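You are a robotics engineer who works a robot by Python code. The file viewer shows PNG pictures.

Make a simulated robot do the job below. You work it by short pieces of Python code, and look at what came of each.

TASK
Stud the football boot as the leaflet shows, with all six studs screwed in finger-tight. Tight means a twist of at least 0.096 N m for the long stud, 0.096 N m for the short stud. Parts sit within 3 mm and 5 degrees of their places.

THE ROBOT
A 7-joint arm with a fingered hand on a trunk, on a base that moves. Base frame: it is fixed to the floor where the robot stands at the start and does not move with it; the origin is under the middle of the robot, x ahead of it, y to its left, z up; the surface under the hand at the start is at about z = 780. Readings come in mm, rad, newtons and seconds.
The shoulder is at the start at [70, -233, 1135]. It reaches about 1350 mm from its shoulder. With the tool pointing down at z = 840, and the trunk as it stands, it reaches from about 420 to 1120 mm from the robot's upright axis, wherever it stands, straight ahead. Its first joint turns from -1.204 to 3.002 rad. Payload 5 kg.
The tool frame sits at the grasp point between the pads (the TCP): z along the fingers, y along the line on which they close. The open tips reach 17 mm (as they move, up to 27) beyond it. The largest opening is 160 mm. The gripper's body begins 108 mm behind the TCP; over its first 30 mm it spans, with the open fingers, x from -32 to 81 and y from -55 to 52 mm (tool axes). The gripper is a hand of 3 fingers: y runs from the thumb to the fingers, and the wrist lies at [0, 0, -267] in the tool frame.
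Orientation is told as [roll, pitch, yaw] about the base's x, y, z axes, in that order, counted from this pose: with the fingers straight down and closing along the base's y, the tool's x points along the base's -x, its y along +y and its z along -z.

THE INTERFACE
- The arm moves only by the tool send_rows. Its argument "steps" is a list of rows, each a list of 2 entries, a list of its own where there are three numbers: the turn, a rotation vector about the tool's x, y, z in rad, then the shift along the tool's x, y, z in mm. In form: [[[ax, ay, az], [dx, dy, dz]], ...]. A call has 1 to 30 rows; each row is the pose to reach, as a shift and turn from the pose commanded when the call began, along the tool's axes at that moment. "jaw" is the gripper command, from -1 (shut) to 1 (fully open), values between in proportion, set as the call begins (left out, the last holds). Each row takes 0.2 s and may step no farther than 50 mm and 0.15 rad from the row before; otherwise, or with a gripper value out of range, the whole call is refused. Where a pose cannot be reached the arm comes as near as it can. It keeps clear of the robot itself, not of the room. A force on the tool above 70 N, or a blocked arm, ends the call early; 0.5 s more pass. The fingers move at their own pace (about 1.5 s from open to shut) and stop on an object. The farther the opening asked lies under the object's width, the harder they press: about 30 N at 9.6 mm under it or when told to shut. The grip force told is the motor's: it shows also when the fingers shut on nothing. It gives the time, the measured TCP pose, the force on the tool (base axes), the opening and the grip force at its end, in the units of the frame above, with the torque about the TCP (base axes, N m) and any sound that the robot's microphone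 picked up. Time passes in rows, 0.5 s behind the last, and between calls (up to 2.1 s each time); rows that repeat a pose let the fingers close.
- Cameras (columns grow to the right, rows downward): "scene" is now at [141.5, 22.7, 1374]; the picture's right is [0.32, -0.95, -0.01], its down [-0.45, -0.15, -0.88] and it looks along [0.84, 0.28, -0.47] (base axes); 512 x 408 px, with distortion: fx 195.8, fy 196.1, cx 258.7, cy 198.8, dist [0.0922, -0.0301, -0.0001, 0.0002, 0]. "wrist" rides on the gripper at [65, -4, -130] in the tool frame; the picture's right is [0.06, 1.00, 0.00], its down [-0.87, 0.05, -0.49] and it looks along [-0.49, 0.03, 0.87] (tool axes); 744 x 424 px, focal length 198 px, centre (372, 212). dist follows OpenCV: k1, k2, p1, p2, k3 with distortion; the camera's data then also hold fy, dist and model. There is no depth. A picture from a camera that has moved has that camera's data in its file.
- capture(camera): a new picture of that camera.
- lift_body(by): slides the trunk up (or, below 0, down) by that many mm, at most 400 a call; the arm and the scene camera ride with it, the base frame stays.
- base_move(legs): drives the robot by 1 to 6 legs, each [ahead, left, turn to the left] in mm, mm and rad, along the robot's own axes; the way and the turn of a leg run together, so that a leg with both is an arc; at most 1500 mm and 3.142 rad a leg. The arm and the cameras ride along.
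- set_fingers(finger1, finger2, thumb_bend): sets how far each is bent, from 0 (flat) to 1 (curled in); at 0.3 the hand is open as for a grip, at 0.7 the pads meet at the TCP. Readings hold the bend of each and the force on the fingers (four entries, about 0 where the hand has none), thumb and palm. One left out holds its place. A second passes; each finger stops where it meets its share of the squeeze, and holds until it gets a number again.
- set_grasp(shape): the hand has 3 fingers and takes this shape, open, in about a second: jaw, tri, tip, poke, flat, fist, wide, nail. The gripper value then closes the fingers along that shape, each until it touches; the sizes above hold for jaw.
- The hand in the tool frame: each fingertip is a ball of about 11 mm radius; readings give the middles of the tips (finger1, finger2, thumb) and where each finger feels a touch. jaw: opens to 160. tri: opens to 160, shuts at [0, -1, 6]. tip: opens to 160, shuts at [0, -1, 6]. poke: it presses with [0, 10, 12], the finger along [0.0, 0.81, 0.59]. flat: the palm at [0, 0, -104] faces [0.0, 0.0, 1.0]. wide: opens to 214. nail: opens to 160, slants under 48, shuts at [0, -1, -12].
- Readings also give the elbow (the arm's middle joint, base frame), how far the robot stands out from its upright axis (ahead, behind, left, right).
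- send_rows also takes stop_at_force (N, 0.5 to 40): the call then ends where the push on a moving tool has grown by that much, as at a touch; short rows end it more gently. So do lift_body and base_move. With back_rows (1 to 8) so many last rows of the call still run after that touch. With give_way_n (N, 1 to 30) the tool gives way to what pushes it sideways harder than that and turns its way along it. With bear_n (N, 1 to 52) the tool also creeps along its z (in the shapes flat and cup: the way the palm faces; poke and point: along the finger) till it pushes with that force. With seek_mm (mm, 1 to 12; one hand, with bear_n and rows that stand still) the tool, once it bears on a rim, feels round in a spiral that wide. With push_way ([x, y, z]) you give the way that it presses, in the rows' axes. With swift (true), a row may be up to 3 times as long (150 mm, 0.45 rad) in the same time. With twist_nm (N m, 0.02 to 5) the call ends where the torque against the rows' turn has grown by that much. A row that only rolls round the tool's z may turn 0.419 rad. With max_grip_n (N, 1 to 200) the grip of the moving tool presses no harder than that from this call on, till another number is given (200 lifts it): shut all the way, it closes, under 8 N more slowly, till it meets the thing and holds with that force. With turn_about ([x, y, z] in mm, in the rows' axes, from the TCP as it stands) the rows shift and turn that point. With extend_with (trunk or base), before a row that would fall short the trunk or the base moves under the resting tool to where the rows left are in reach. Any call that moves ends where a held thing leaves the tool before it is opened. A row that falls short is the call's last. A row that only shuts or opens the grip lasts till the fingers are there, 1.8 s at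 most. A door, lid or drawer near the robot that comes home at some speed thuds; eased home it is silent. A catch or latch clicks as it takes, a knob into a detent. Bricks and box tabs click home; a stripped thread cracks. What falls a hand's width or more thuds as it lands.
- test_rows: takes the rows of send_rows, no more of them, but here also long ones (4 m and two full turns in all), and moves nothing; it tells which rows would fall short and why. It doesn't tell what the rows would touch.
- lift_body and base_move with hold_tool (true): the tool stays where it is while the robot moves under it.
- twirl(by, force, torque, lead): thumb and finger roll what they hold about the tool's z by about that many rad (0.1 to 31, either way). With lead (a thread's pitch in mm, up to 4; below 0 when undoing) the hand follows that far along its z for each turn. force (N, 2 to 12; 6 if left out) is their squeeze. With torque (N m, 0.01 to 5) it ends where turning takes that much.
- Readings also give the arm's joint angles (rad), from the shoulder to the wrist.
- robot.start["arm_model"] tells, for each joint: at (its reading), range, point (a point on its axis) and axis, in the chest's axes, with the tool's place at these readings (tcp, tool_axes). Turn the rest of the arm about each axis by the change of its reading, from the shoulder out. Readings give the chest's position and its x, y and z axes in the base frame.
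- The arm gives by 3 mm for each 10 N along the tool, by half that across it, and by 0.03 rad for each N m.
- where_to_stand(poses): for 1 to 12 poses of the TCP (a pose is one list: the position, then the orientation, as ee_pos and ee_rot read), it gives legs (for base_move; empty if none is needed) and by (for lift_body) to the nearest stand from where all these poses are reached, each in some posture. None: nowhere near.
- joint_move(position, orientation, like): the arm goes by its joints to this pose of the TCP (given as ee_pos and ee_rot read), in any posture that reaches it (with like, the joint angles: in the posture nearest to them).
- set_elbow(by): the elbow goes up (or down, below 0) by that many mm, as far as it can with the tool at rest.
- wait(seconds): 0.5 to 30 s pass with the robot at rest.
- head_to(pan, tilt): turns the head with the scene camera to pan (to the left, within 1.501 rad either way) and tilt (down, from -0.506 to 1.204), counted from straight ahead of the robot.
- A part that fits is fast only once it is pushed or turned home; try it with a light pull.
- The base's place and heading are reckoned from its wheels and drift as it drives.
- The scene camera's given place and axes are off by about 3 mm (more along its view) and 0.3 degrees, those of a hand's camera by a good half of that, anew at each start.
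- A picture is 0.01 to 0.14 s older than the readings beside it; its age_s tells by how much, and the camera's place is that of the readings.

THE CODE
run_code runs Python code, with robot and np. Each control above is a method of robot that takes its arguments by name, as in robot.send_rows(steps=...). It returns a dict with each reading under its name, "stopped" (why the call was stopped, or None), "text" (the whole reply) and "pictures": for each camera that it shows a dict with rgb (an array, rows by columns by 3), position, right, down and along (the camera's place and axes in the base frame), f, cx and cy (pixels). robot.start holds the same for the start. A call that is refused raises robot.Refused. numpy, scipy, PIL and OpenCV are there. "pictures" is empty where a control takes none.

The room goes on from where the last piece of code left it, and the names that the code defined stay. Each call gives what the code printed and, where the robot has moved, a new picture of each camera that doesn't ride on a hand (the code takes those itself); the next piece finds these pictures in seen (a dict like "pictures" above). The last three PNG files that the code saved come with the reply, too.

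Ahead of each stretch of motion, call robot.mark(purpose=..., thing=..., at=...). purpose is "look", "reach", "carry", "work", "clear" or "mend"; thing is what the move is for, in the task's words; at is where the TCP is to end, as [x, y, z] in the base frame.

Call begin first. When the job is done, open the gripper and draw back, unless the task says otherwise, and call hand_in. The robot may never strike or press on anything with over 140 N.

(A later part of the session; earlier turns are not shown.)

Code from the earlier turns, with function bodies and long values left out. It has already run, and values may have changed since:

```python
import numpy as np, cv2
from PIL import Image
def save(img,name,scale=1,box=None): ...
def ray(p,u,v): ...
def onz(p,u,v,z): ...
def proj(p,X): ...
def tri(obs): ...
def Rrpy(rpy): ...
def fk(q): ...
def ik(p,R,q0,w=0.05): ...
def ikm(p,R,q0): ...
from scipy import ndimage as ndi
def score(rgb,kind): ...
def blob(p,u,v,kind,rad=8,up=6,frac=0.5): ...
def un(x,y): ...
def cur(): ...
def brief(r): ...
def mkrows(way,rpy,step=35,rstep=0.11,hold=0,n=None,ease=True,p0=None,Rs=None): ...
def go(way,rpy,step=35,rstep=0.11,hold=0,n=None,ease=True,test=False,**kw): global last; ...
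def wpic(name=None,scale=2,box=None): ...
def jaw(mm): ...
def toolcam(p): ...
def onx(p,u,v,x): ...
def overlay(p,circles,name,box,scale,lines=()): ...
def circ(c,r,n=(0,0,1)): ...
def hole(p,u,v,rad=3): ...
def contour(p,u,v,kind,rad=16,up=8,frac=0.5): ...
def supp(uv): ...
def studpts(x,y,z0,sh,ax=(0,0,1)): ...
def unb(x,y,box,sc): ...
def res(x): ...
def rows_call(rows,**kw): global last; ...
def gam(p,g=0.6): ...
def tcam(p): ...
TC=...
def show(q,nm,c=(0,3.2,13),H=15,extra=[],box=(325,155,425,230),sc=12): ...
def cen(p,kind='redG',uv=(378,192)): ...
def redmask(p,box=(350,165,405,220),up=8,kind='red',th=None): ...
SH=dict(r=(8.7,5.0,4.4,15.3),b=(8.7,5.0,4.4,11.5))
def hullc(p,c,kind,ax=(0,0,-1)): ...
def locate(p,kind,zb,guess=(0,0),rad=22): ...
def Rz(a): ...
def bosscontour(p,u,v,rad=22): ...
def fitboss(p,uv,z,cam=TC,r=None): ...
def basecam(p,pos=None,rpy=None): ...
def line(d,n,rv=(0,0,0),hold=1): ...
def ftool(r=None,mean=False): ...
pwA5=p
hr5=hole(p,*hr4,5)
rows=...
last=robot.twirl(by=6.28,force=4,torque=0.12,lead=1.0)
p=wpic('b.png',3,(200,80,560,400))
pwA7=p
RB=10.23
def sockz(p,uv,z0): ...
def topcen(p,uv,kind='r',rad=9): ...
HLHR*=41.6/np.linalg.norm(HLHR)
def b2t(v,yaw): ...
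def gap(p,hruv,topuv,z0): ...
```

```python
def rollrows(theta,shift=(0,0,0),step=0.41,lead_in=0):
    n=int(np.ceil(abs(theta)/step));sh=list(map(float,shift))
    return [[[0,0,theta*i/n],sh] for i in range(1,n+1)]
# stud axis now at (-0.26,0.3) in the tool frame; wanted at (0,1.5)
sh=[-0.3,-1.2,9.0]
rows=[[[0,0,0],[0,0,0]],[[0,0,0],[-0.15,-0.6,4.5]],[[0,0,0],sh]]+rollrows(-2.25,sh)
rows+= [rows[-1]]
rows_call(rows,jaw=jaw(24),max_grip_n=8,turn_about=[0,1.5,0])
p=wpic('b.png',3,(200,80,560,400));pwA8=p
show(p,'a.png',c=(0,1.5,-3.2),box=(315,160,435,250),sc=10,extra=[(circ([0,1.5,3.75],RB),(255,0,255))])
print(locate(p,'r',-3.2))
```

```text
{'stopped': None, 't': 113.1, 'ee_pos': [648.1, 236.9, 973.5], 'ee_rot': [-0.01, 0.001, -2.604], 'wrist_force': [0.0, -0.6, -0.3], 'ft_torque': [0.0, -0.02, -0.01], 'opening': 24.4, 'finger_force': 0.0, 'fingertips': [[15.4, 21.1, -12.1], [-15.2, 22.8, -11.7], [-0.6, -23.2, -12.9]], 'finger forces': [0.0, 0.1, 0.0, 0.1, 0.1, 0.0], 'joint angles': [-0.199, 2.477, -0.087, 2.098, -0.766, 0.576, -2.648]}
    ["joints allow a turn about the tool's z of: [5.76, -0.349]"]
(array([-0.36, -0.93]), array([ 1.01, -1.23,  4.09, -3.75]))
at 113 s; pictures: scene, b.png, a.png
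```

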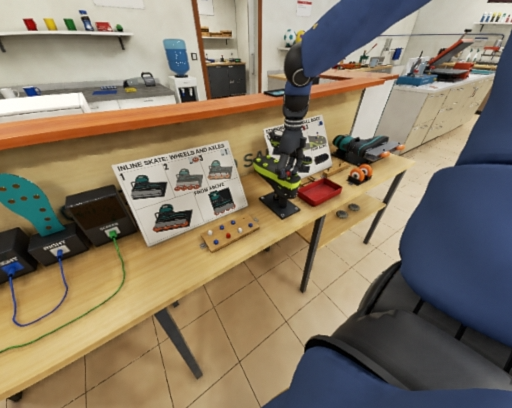

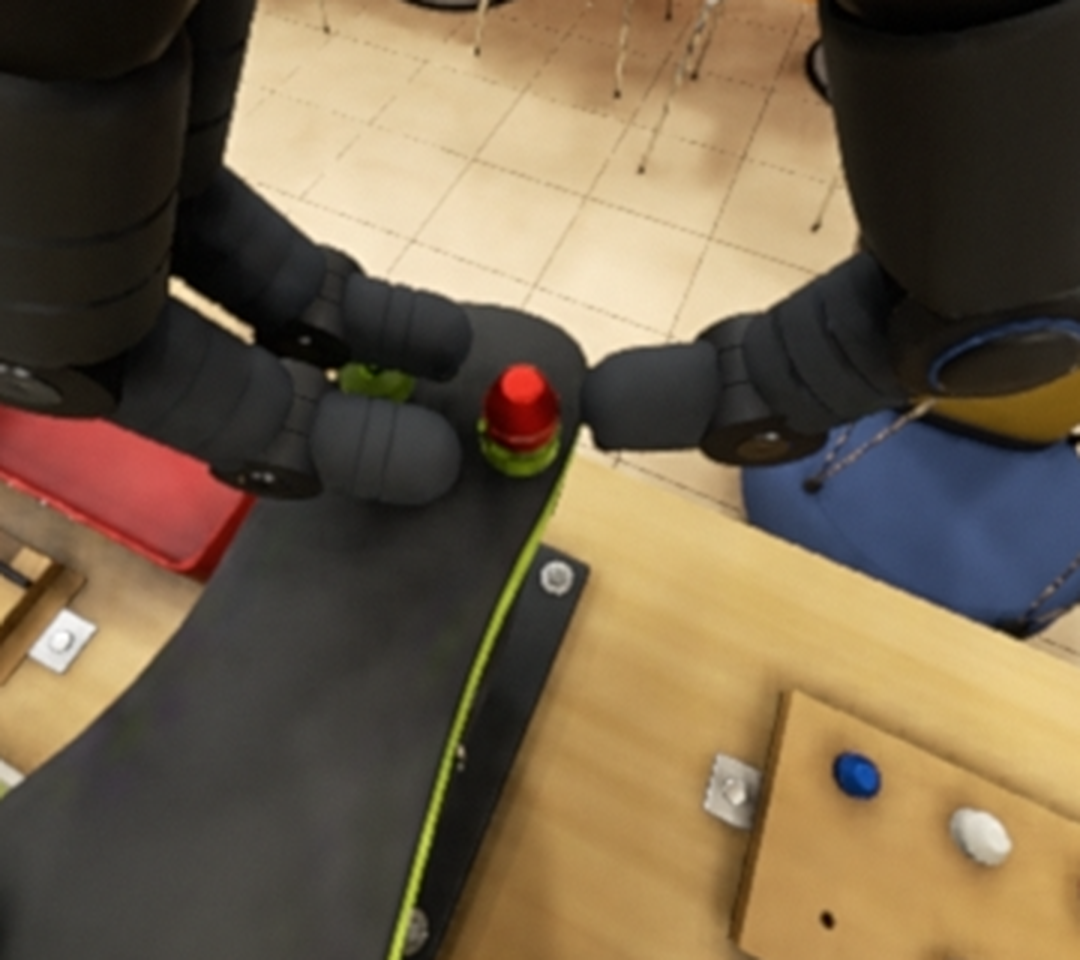

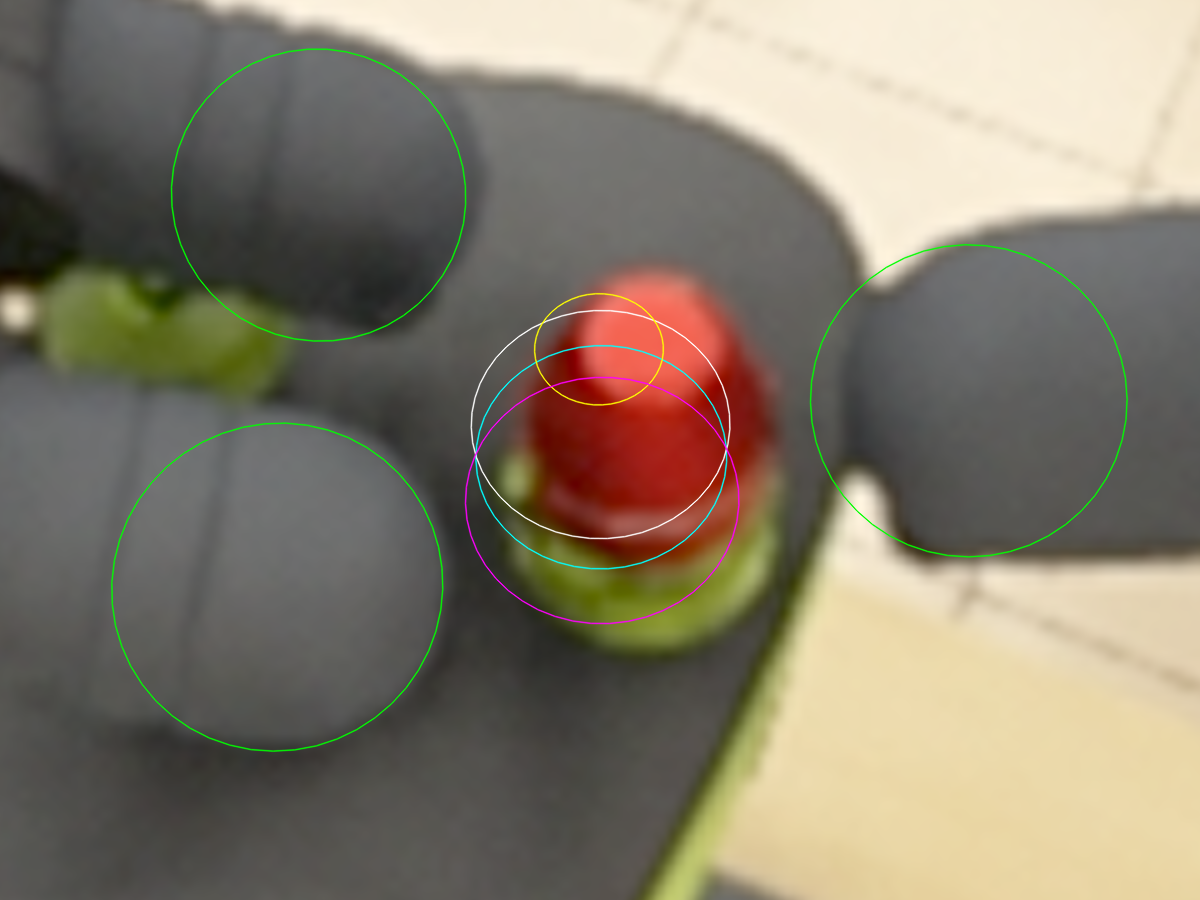

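```python
PIV=[-0.8,2.5,0]
def short(r,tag=''):
    ex=[l for l in r['text'].split('\n') if l.startswith(('touch','stopped','sound','heard','mean'))]
    print(tag,'t',r['t'],'pos',r['ee_pos'],'yaw',r['ee_rot'][2],'j7',r['joint angles'][6],'Ft',ftool(r),'Tz',r['ft_torque'][2],'op',r['opening'],'ff',r['finger_force'],[r['finger forces'][i] for i in(0,1,4)],'tipsy',[t[1] for t in r['fingertips']],ex)
    known=('t','ee_pos','ee_rot','wrist_force','ft_torque','opening','finger_force','shape','bend','finger forces','fingertips','joint angles','elbow','trunk travel left (down, up)','robot x, y, heading','stands out','chest position','chest axes','head pan, tilt','touch','mean force',"joints allow a turn about the tool's z of")
    o=[l for l in r['text'].split('\n') if l.split(':')[0] not in known and not l.startswith('stopped')]
    if o: print('   !!',o)
def send(rows,tag='',**kw):
    global last
    last=robot.send_rows(steps=rows,**kw);short(last,tag);return last
def fwd(theta,sh=(0,0,0),grip=8,twist=0.1,step=0.41,nclose=3,piv=None):
    sh=list(map(float,sh))
    rows=[[[0,0,0],sh]]*nclose+rollrows(theta,sh,step)
    return send(rows,'fwd',jaw=-1,max_grip_n=grip,twist_nm=twist,turn_about=piv or PIV)
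def back(theta,sh=(0,0,0),op=24,piv=None):
    sh=list(map(float,sh))
    rows=[[[0,0,0],[0,0,0]],[[0,0,0],sh]]+rollrows(-theta,sh)
    return send(rows,'back',jaw=jaw(op),turn_about=piv or PIV)
send([[[0,0,0],[-0.3,-2.7,0]]]*2,'centre')
p0=wpic()
fwd(5.3)
p1=wpic()
if last['stopped'] is None: back(5.3)
p2=wpic()
def strip(ps_,name,box=(340,190,400,255),sc=8,g=0.6):
    ims=[np.array(Image.fromarray(np.rot90(gam(q,g)['rgb'],2)).crop(box).resize(((box[2]-box[0])*sc,(box[3]-box[1])*sc),Image.BICUBIC)) for q in ps_]
    Image.fromarray(np.hstack(ims)).save(name)
strip([p0,p1,p2],'a.png')
pS0=p0
```

```text
centre t 113.7 pos [647.3, 240.3, 974.5] yaw -2.606 j7 -2.646 Ft [ 0.03 -0.45 -0.5 ] Tz 0.01 op 24.4 ff 0.0 [0.0, 0.1, 0.0] tipsy [21.1, 22.8, -23.2] []
fwd t 118.9 pos [646.4, 238.1, 974.1] yaw -1.629 j7 2.559 Ft [-3.3   1.59 -2.03] Tz 0.01 op 2.3 ff 7.7 [4.4, 7.1, 5.3] tipsy [8.5, 11.1, -14.8] ['touch: [[6.7, 6.0, -10.1], [-8.1, 4.8, -6.3], [-0.6, -5.0, -8.1]]']
back t 123.3 pos [646.3, 240.4, 974.4] yaw -2.604 j7 -2.634 Ft [-0.01  0.22 -0.8 ] Tz 0.0 op 23.2 ff 0.0 [0.1, 0.0, 0.0] tipsy [23.2, 23.4, -24.3] []
at 123 s; pictures: scene, a.png
```

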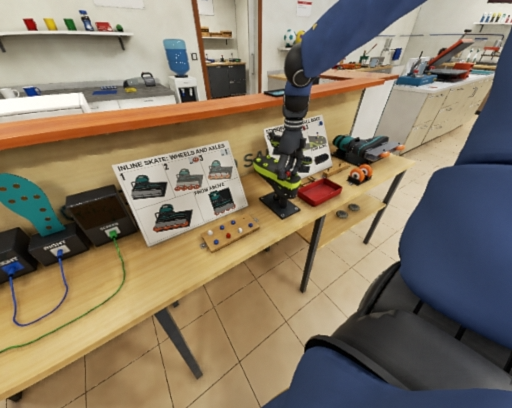

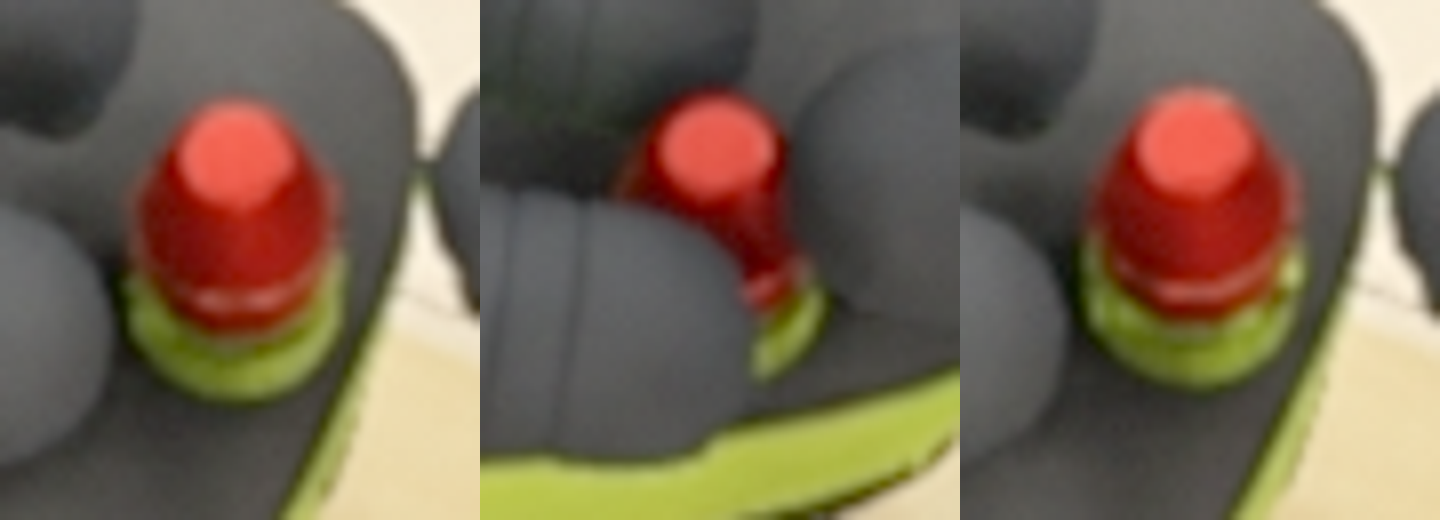

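```python
def edgev(p,u,v0,v1,ch,w=3,frac=0.5):
    a=p['rgb'].astype(float)
    s={'lime':a[...,1]-a[...,2],'red':a[...,0]-a[...,1],'R':a[...,0]}[ch]
    vs=np.arange(v0,v1,0.05)
    pr=np.mean([ndi.map_coordinates(s,[vs,np.full_like(vs,u+d)],order=3) for d in np.arange(-w,w+.1,0.5)],0)
    return vs,pr
def measure(p,kind='r',g=(375,214)):
    t,d=topcen(p,g,kind)
    vs,pr=edgev(p,t[0],t[1]-42,t[1]-18,'lime')
    hi=pr.max();i=np.argmax(pr>0.5*hi)
    return t,d,vs[i],t[1]-vs[i]
for q in (pwA8,p0,p2): print(measure(q,g=(374,214) if q is not pwA8 else (363,230)[0:1]+(230,)) if q is not pwA8 else measure(q,g=(370,216)))
```

```text
(array([369.36, 215.3 ]), np.float64(12.636146432237322), np.float64(185.00007164216564), np.float64(30.29999999999734))
(array([373.97, 213.93]), np.float64(12.56430695180891), np.float64(183.9781112161338), np.float64(29.94999999999726))
(array([374.22, 215.47]), np.float64(12.686427243384134), np.float64(185.7161001236122), np.float64(29.749999999997215))
at 123 s; pictures: none, as the robot has not moved
```

```python
ms=[]
for i in range(3):
    fwd(5.3,sh=(-0.8,0.2,0) if i==0 else (0,0,0))
    if last['stopped']: break
    back(5.3)
    p=wpic();m=measure(p,g=(374,214));print(m);ms.append(p)
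strip([pS0]+ms[-2:],'a.png')
```

```text
fwd t 128.3 pos [644.2, 237.5, 975.1] yaw -1.624 j7 2.555 Ft [-1.2   1.47 -2.01] Tz 0.03 op 0.2 ff 8.3 [4.4, 6.5, 5.6] tipsy [8.7, 9.6, -12.9] ['touch: [[6.3, 5.9, -8.9], [-8.2, 6.8, -7.1], [0.3, -3.3, -6.0]]']
back t 132.7 pos [645.1, 241.3, 975.0] yaw -2.605 j7 -2.621 Ft [ 0.1  -0.17  0.  ] Tz 0.03 op 24.4 ff 0.1 [0.0, 0.0, 0.0] tipsy [23.1, 23.0, -24.3] []
(array([374.72, 213.59]), np.float64(12.50796982165104), np.float64(184.7382502543265), np.float64(28.84999999999701))
fwd t 137.8 pos [643.9, 237.5, 975.3] yaw -1.629 j7 2.566 Ft [-0.91  2.65 -4.61] Tz 0.0 op 0.2 ff 7.4 [5.3, 7.0, 5.9] tipsy [7.4, 9.3, -13.1] ['touch: [[7.1, 5.5, -9.9], [-7.8, 5.7, -7.7], [0.8, -4.4, -4.3]]']
back t 142.7 pos [645.0, 240.1, 974.8] yaw -2.606 j7 -2.608 Ft [0.14 0.55 0.5 ] Tz -0.01 op 23.2 ff 0.1 [0.0, 0.0, 0.0] tipsy [23.2, 22.4, -23.9] []
(array([374.16, 212.47]), np.float64(12.5658902555707), np.float64(183.9656277560822), np.float64(28.49999999999693))
fwd t 147.6 pos [643.1, 237.8, 974.8] yaw -1.624 j7 2.569 Ft [-3.42 -0.51 -2.71] Tz 0.08 op 0.0 ff 8.0 [6.1, 8.4, 5.4] tipsy [7.2, 10.2, -11.7] ['touch: [[7.2, 6.0, -10.5], [-7.0, 6.1, -5.7], [1.2, -4.0, -4.1]]']
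back t 153.1 pos [645.0, 238.7, 973.7] yaw -2.605 j7 -2.606 Ft [0.22 0.02 0.7 ] Tz 0.02 op 21.3 ff 0.0 [0.1, 0.0, 0.0] tipsy [22.4, 22.3, -25.2] []
(array([373.63, 211.48]), np.float64(12.502401708636933), np.float64(183.3793416698517), np.float64(28.09999999999684))
at 153 s; pictures: scene, a.png
```

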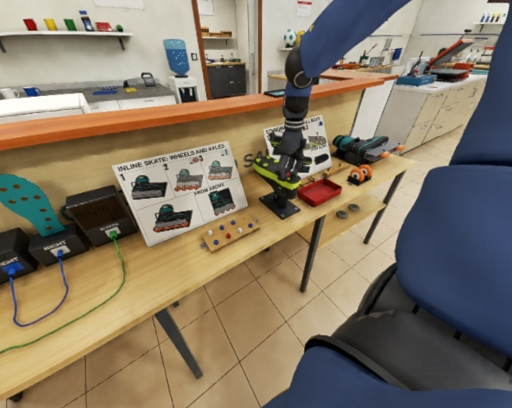

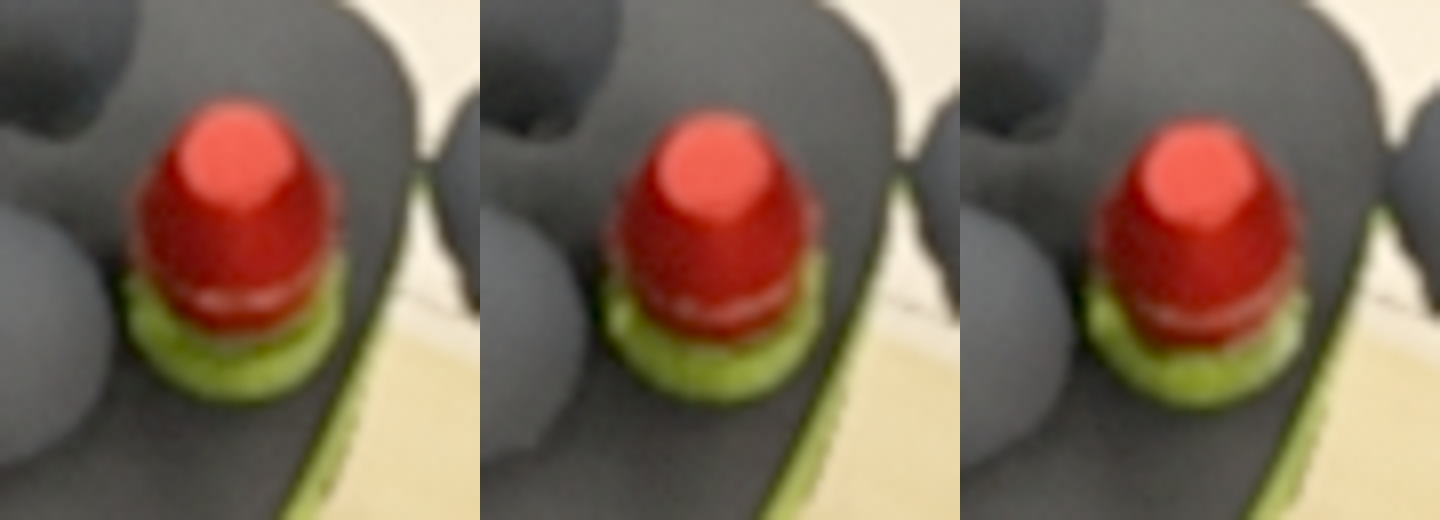

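```python
dz=[1.8,0.6,0.5,0.3,0,0]
for i in range(6):
    fwd(5.3,sh=(0,0,dz[i]))
    if last['stopped']: break
    back(5.3)
    p=wpic();m=measure(p,g=(374,212));print(m);ms.append(p)
    if len(ms)>2 and m[3]>measure(ms[-3],g=(374,212))[3]-0.2: break
strip(ms[-2:]+[wpic()],'a.png')
```

```text
fwd t 157.2 pos [642.3, 237.6, 974.4] yaw -1.626 j7 2.566 Ft [ 0.64 -5.04 -3.11] Tz 0.1 op 0.0 ff 8.1 [7.9, 5.1, 6.7] tipsy [2.5, 9.5, -12.4] ['touch: [[6.8, 4.8, -11.8], [-7.4, 8.0, -8.4], [2.5, -2.7, -5.2]]']
back t 163.0 pos [644.8, 240.4, 972.1] yaw -2.604 j7 -2.615 Ft [-0.24  0.21  0.4 ] Tz -0.02 op 24.5 ff 0.0 [0.0, 0.0, 0.0] tipsy [23.2, 23.6, -24.8] []
(array([375.56, 213.65]), np.float64(12.574594862730091), np.float64(185.34651484650539), np.float64(28.299999999996885))
at 163 s; pictures: scene, a.png
```

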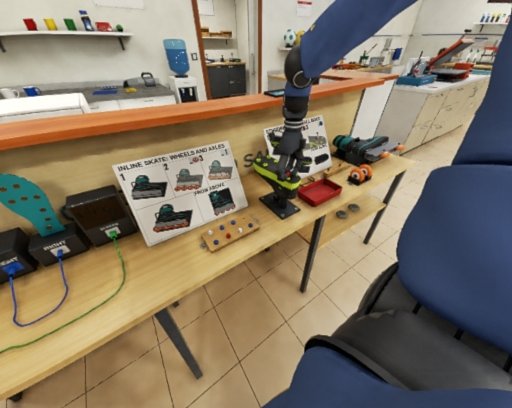

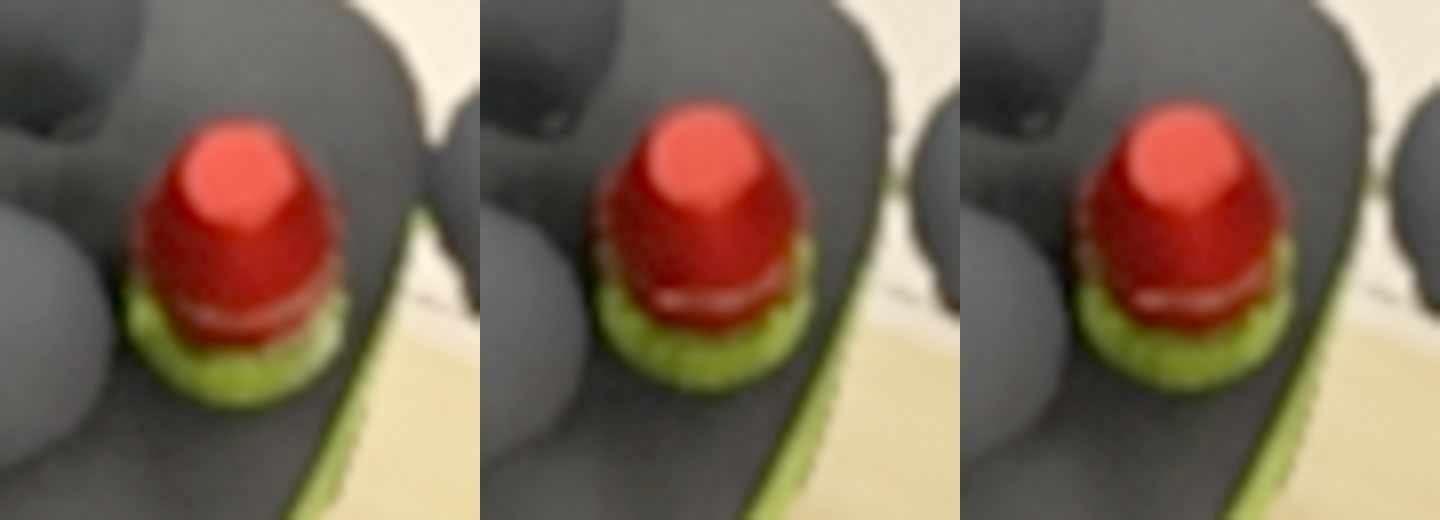

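```python
robot.mark(purpose="work",thing="long stud (red): tighten it in the left heel socket",at=[645,240,972])
send([[[0,0,0],[0,0.6,0]]]*4,'grip',jaw=-1,max_grip_n=16)
pa=wpic()
send([[[0,0,0.035*i],[0,0,0]] for i in range(1,26)],'tight',twist_nm=0.14,turn_about=PIV)
print(last['ft_torque'],last['ee_rot'])
pb=wpic()
def meanT(n=3):
    global last
    T_=[]
    for i in range(n):
        last=robot.wait(seconds=0.5);T_.append(last['ft_torque'])
    print('T',np.array(T_).T.tolist(),'F',ftool(mean=True))
meanT()
strip([pa,pb],'a.png')
```

```text
grip t 165.1 pos [646.4, 240.8, 972.9] yaw -2.606 j7 -2.621 Ft [ 0.45  0.03 -0.6 ] Tz -0.01 op 0.0 ff 11.0 [7.1, 6.5, 11.6] tipsy [9.0, 8.2, -13.4] ['mean force: [0.38, -0.04, 0.09]', 'touch: [[7.7, 4.6, -9.0], [-6.4, 5.7, -10.1], [-0.7, -5.3, -4.6]]']
tight t 172.9 pos [648.6, 241.2, 973.6] yaw 2.808 j7 -1.826 Ft [ 3.53 -8.76 -1.9 ] Tz 0.09 op 0.0 ff 15.8 [15.7, 7.3, 14.9] tipsy [3.6, 6.7, -13.4] ['touch: [[8.5, 3.7, -8.7], [-7.0, 5.0, -9.8], [-0.4, -4.8, -5.2]]']
[0.07, 0.08, 0.09] [-0.013, -0.004, 2.808]
T [[0.02, 0.04, 0.03], [0.12, 0.06, 0.08], [0.13, 0.14, 0.11]] F [ 3.45 -9.2  -1.38]
at 174 s; pictures: scene, a.png
```

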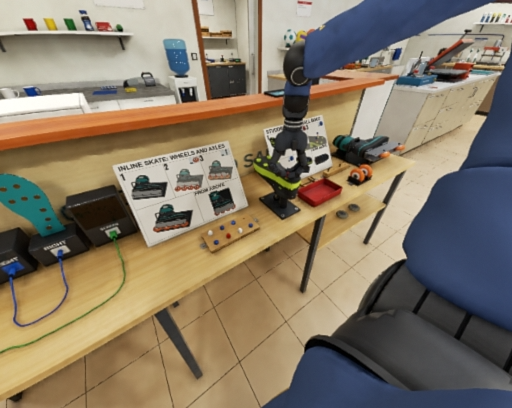

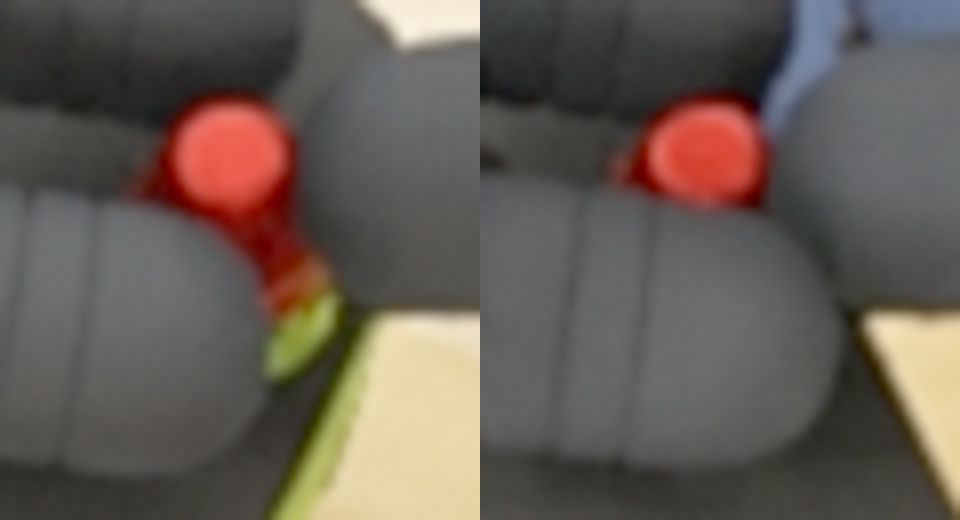

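```python
send([[[0,0,0],[0,0,0]],[[0,0,0],[0,0,1.2]],[[0,0,0],[0,0,2.4]],[[0,0,0],[0,0,2.4]]],'open',jaw=jaw(24))
p=wpic();print(measure(p,g=(374,214)))
show(p,'a.png',c=(0,1.5,-3.2),box=(315,160,435,250),sc=10,extra=[(circ([0,1.5,-0.5],RB),(255,0,255))])
pT1=p
```

```text
open t 177.4 pos [647.3, 238.4, 970.2] yaw 2.808 j7 -1.827 Ft [0.2  1.2  0.08] Tz 0.0 op 24.5 ff 0.0 [0.0, 0.0, 0.1] tipsy [22.3, 23.1, -23.9] []
(array([371.1 , 214.97]), np.float64(13.19452967614409), np.float64(186.3248528739603), np.float64(28.649999999996965))
at 177 s; pictures: scene, a.png
```

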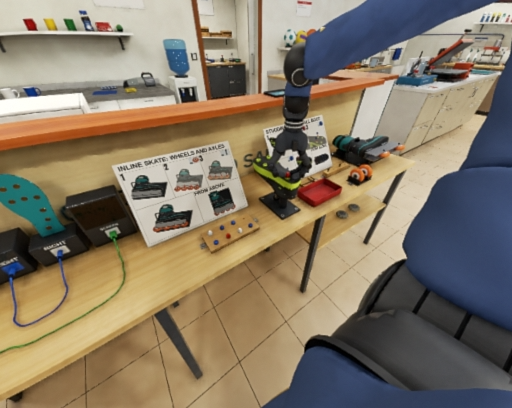

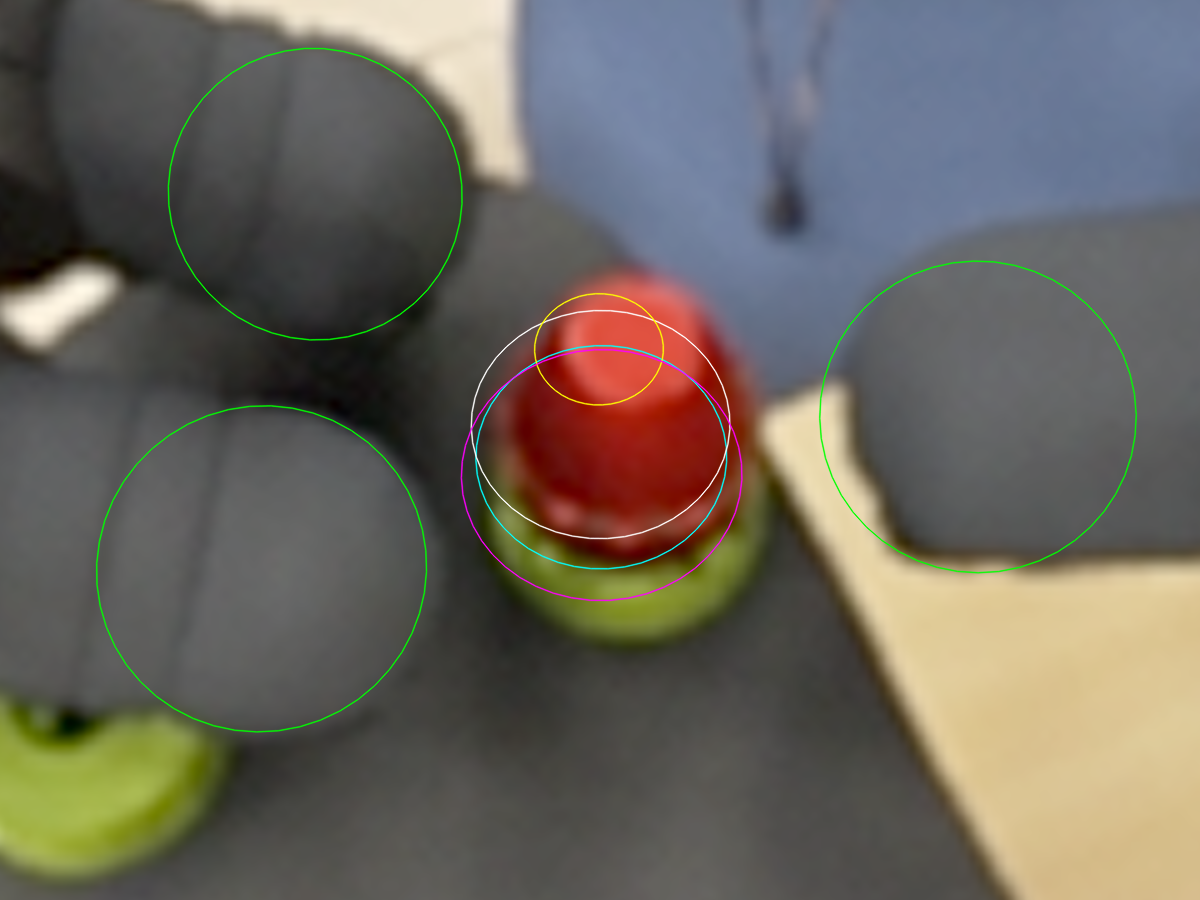

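```python
send([[[0,0,0],[0,-2.0,0]]]*2,'centre')
send([[[0,0,0],[0,0,0]]]*4,'grip',jaw=-1,max_grip_n=20)
pa=wpic()
send([[[0,0,0.04*i],[0,0,0]] for i in range(1,21)],'tight',twist_nm=0.15,turn_about=PIV)
print(last['ft_torque'],last['ee_rot'])
pb=wpic()
meanT()
strip([pa,pb],'a.png')
```

```text
centre t 177.9 pos [649.4, 241.2, 969.8] yaw 2.806 j7 -1.826 Ft [-0.38  0.12 -0.6 ] Tz -0.01 op 24.5 ff 0.1 [0.0, 0.0, 0.1] tipsy [22.3, 23.1, -23.9] []
grip t 179.8 pos [649.1, 240.9, 969.5] yaw 2.798 j7 -1.817 Ft [ 1.42  2.78 -0.23] Tz 0.04 op 4.2 ff 20.1 [14.0, 9.8, 14.2] tipsy [12.8, 11.8, -14.9] ['mean force: [-0.2, -0.96, -0.02]', 'touch: [[9.2, 5.3, -1.7], [-9.2, 4.8, -3.7], [0.5, -6.4, -10.1]]']
tight t 182.3 pos [649.4, 239.6, 971.6] yaw 2.56 j7 -1.583 Ft [1.19 0.9  0.69] Tz 0.11 op 2.2 ff 20.2 [23.1, 14.0, 17.4] tipsy [10.5, 13.8, -13.8] ['touch: [[8.4, 3.0, -1.8], [-9.6, 7.6, -1.0], [0.0, -4.9, -8.9]]', 'stopped in row 7: the torque grew by the amount asked; the commanded pose is now the measured one']
[-0.05, 0.03, 0.11] [-0.005, -0.008, 2.56]
T [[-0.02, 0.0, -0.02], [0.02, 0.03, 0.03], [0.1, 0.09, 0.1]] F [2.64 0.84 0.03]
at 184 s; pictures: scene, a.png
```

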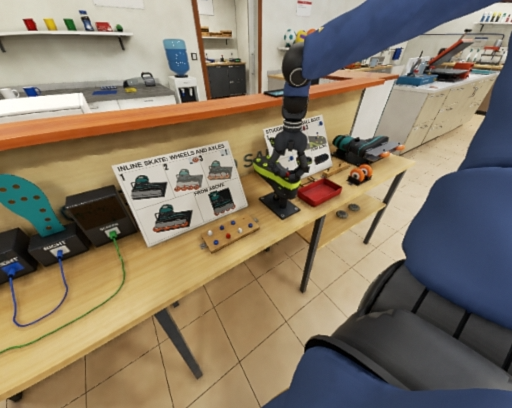

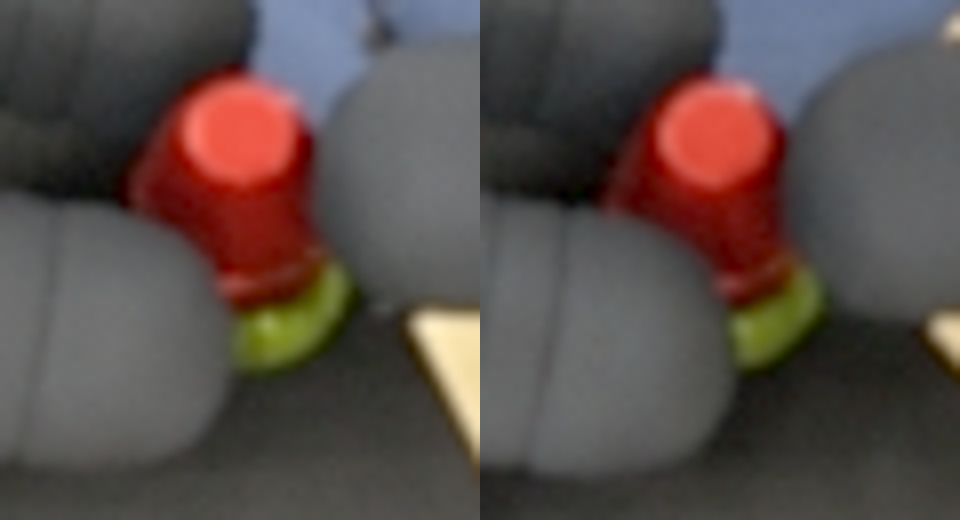

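```python
send([[[0,0,0],[0,0,0]],[[0,0,0],[0,0,-0.8]],[[0,0,0],[0,0,-1.6]],[[0,0,0],[0,0,-1.6]]],'open',jaw=jaw(24))
p=wpic();m=measure(p,g=(374,214));print(m)
SH['r']=(8.7,5.5,4.5,18.0)
print(onx(TC,*m[0],0.0))
show(p,'a.png',c=(0,1.5,0.6),H=18,box=(315,160,435,250),sc=10,extra=[(circ([0,1.5,0.6],RB),(255,0,255)),(circ([0,1.5,6.6],RB),(255,0,255))])
```

```text
open t 185.9 pos [650.0, 240.9, 971.6] yaw 2.556 j7 -1.578 Ft [ 0.2  -0.25  0.1 ] Tz -0.01 op 23.8 ff 0.0 [0.0, 0.0, 0.1] tipsy [21.8, 22.7, -24.3] []
(array([375.24, 215.17]), np.float64(12.979426307151298), np.float64(186.27213332546353), np.float64(28.89999999999702))
[  0.     2.74 -17.69]
at 186 s; pictures: scene, a.png
```

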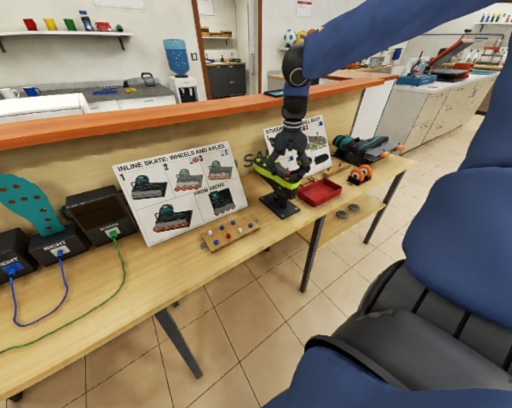

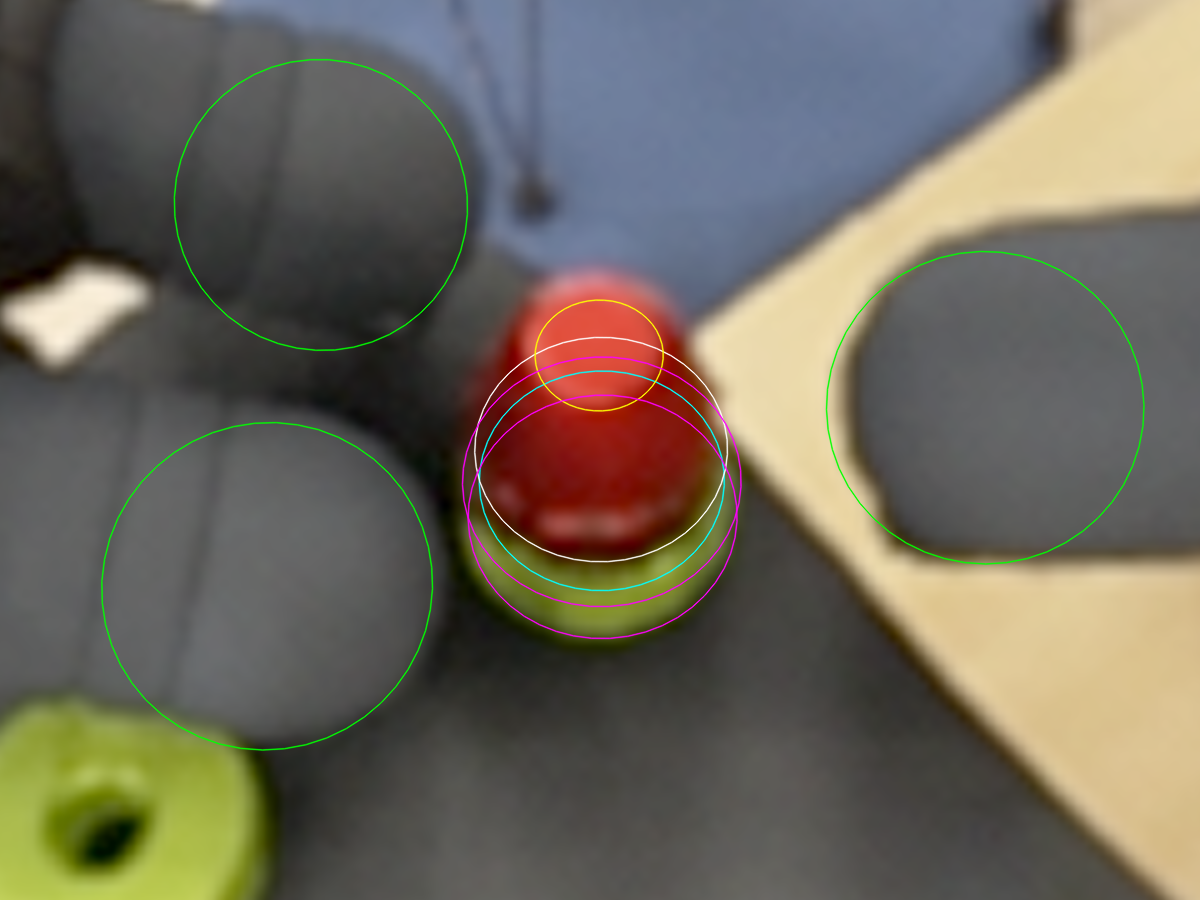

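```python
pT2=p
save(np.rot90(gam(pwA7,0.7)['rgb'],2),'a.png',12,(520,205,620,290))
save(np.rot90(gam(pwA7,0.7)['rgb'],2),'b.png',16,(325,120,395,180))
save(np.rot90(pT2['rgb'],2),'c.png',2)
```

```text
at 186 s; pictures: a.png, b.png, c.png
```

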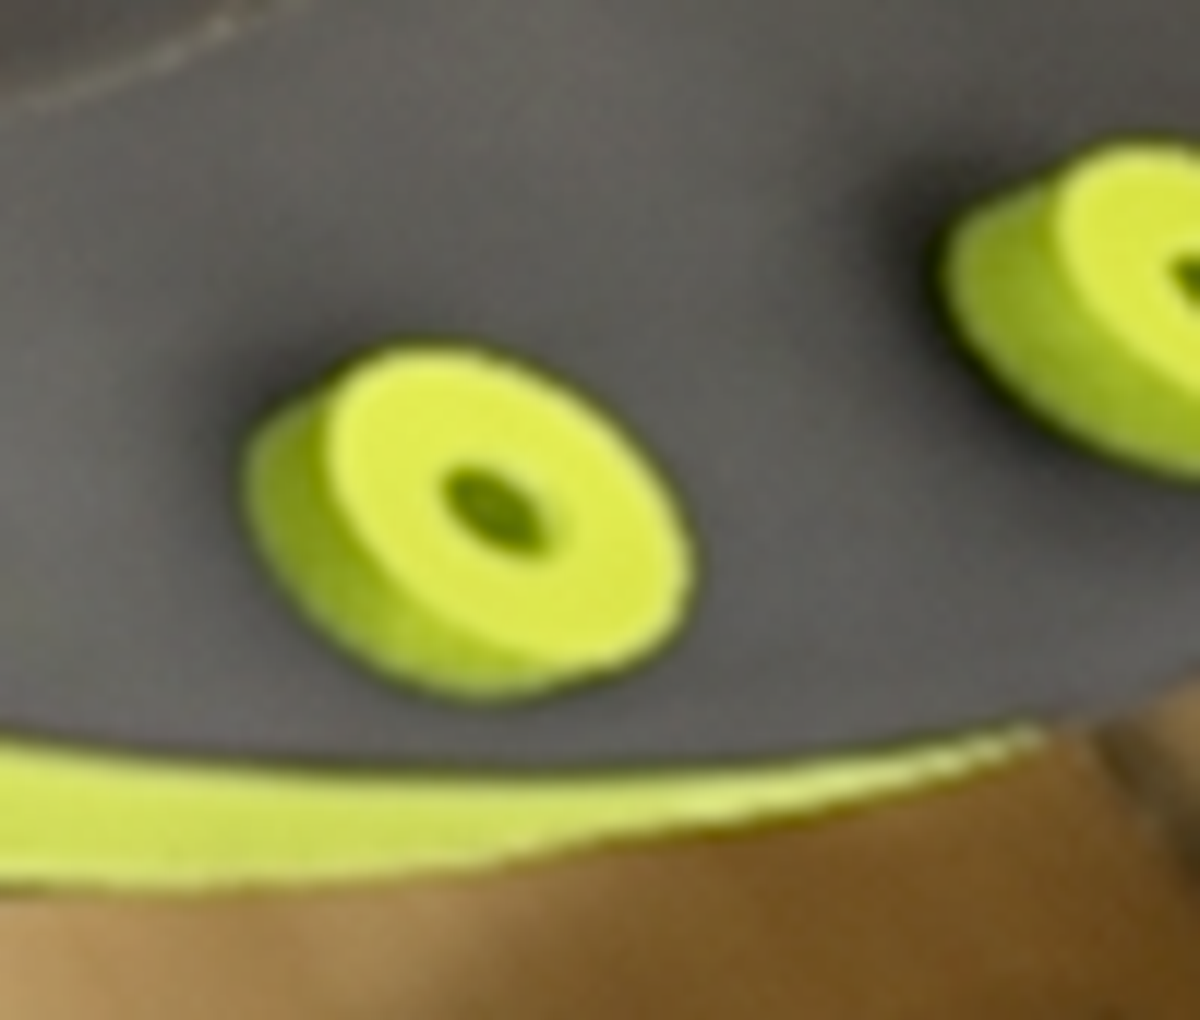

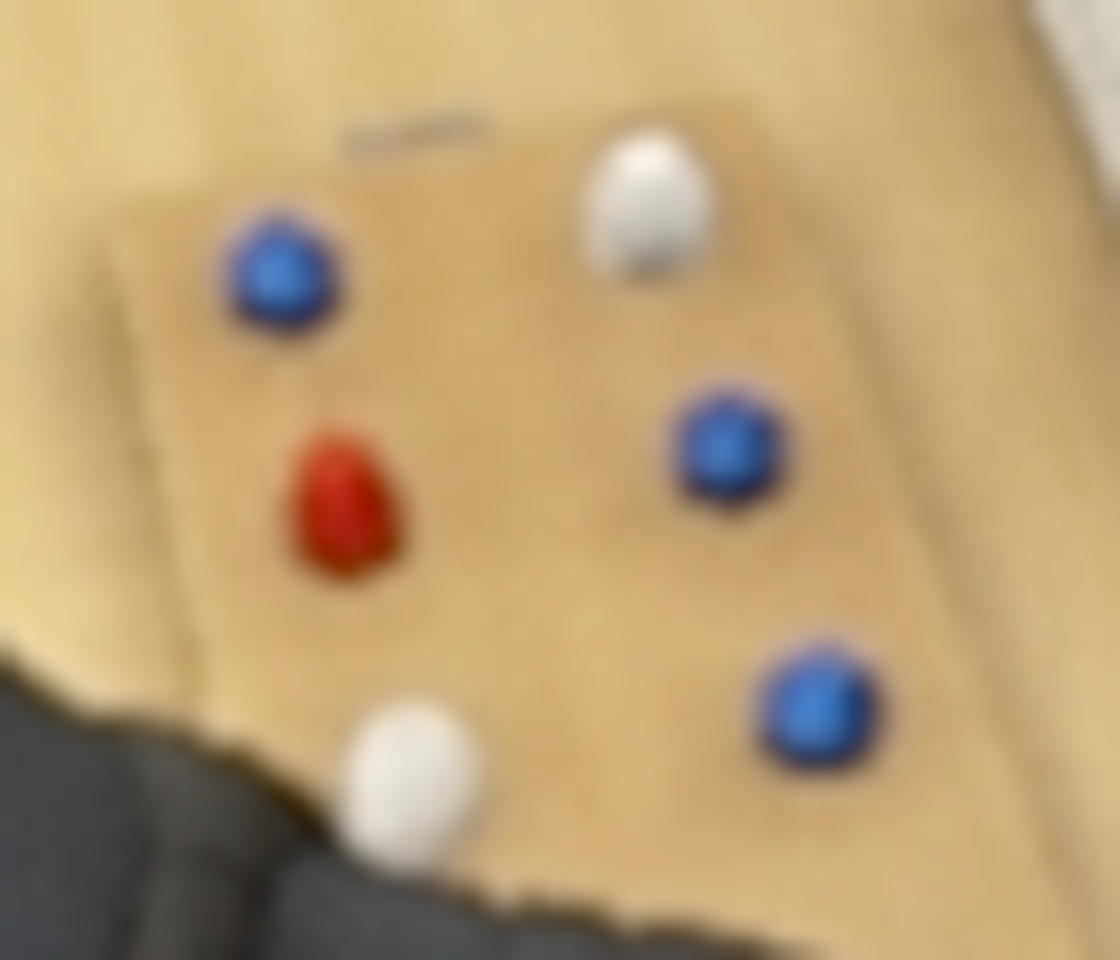

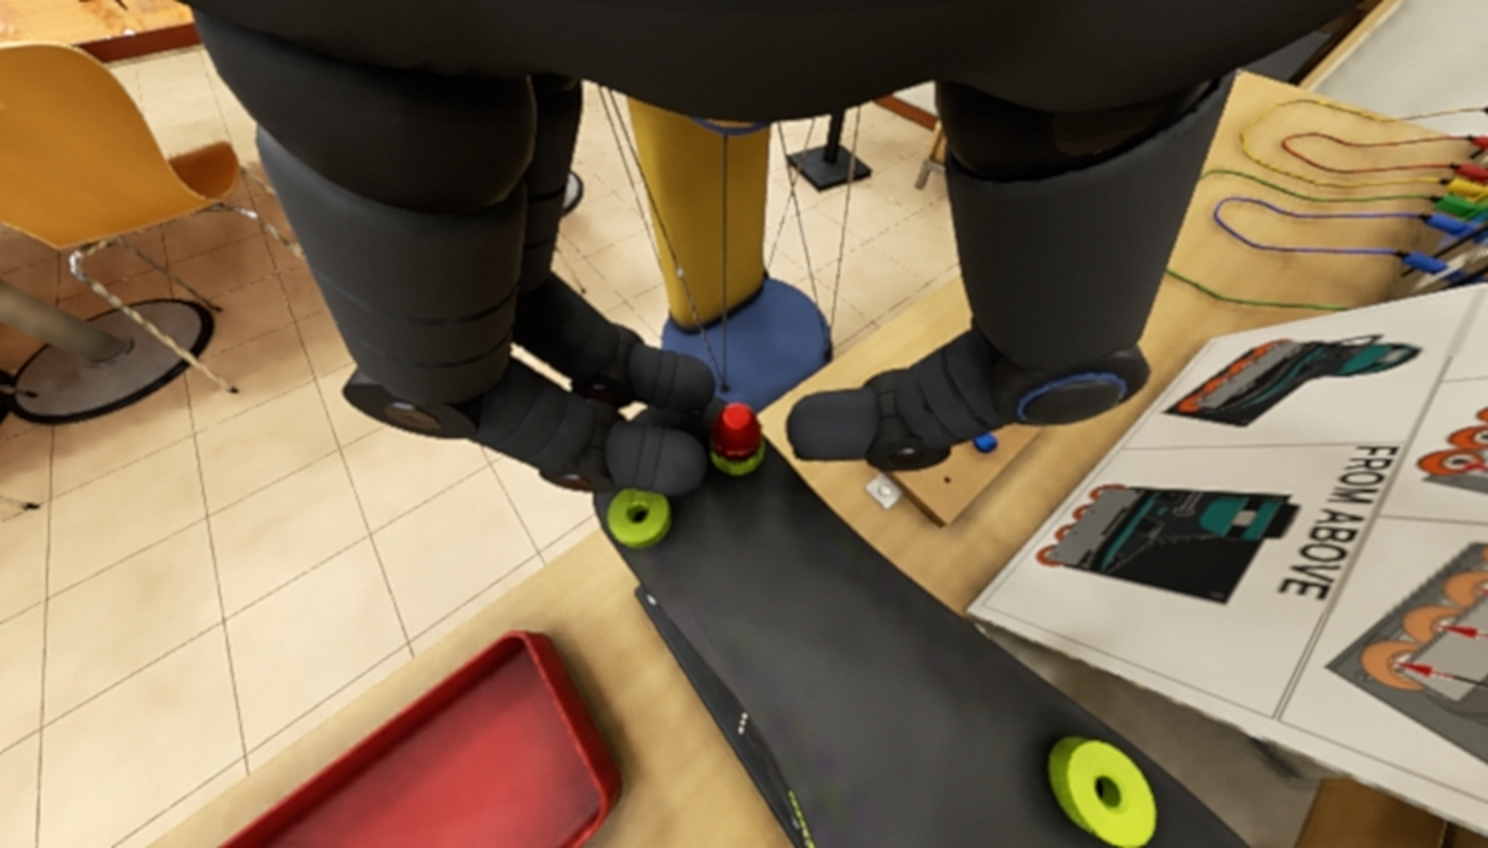

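```python
def topface(p,uv,rad=34,frac=0.9):
    # outline of the bright top face of a socket
    a=p['rgb'].astype(float);s=a[...,0]*(a[...,1]-a[...,2]>25);up=6
    u0,v0=max(int(uv[0])-rad,0),max(int(uv[1])-rad,0)
    c=cv2.resize(s[v0:int(uv[1])+rad+1,u0:int(uv[0])+rad+1],None,fx=up,fy=up,interpolation=cv2.INTER_CUBIC)
    return c
# A7: sockets hr, mr, tr
mr7=unb(510,507,(520,205),12)
hr7=hole(pwA7,*unb(559,603,(200,80),3),5)
for z in (11,12,13,14):
    a_,b_=onz(TC,*hr7,z),onz(TC,*mr7,z);print(z,a_,b_,np.linalg.norm(a_-b_))
c=onz(TC,*mr7,12.7)
overlay(gam(tcam(pwA7),0.7),[(circ(c,RB),(255,0,0)),(circ(c+[0,0,7],RB),(255,0,255))],'a.png',(124,134,224,219),12)
hrT=un(639,514);mlT=un(1105,790)
cs=[]
for z in (-1,0,1,2):
    a_,b_=onz(TC,*hrT,z),onz(TC,*mlT,z);print(z,a_,b_,np.linalg.norm(a_-b_),a_[:2]+b2t(HLHR,2.556))
print('base: hr-mr',np.hypot(783.5-654,207.4-193.8),'hr-ml',np.hypot(773.8-654,267.5-193.8))
for uv in (hrT,mlT):
    c=onz(TC,*uv,0.3);cs+=[(circ(c,RB),(255,0,0)),(circ(c+[0,0,7],RB),(255,0,255))]
overlay(gam(tcam(pT2),0.7),cs,'b.png',(155,0,235,60),12)
overlay(gam(tcam(pT2),0.7),cs,'c.png',(350,140,450,230),12)
```

```text
11 [ 39.93 -11.97  11.  ] [   7.45 -141.25   11.  ] 133.3035609481538
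12 [ 39.75 -12.02  12.  ] [   7.04 -142.23   12.  ] 134.24897627402726
13 [ 39.57 -12.08  13.  ] [   6.63 -143.2    13.  ] 135.19439159990068
14 [ 39.4  -12.13  14.  ] [   6.22 -144.17   14.  ] 136.1398069257741
-1 [29.42 33.12 -1.  ] [ 90.03 -94.12  -1.  ] 140.93617270852067 [1.14 2.61]
0 [29.14 33.41  0.  ] [ 90.23 -94.82   0.  ] 142.02870117912934 [0.86 2.9 ]
1 [28.87 33.7   1.  ] [ 90.42 -95.51   1.  ] 143.12122964973807 [0.59 3.19]
2 [28.59 33.99  2.  ] [ 90.61 -96.21   2.  ] 144.21375812034674 [0.31 3.48]
base: hr-mr 130.2121730100531 hr-ml 140.65464798576684
at 186 s; pictures: a.png, b.png, c.png
```

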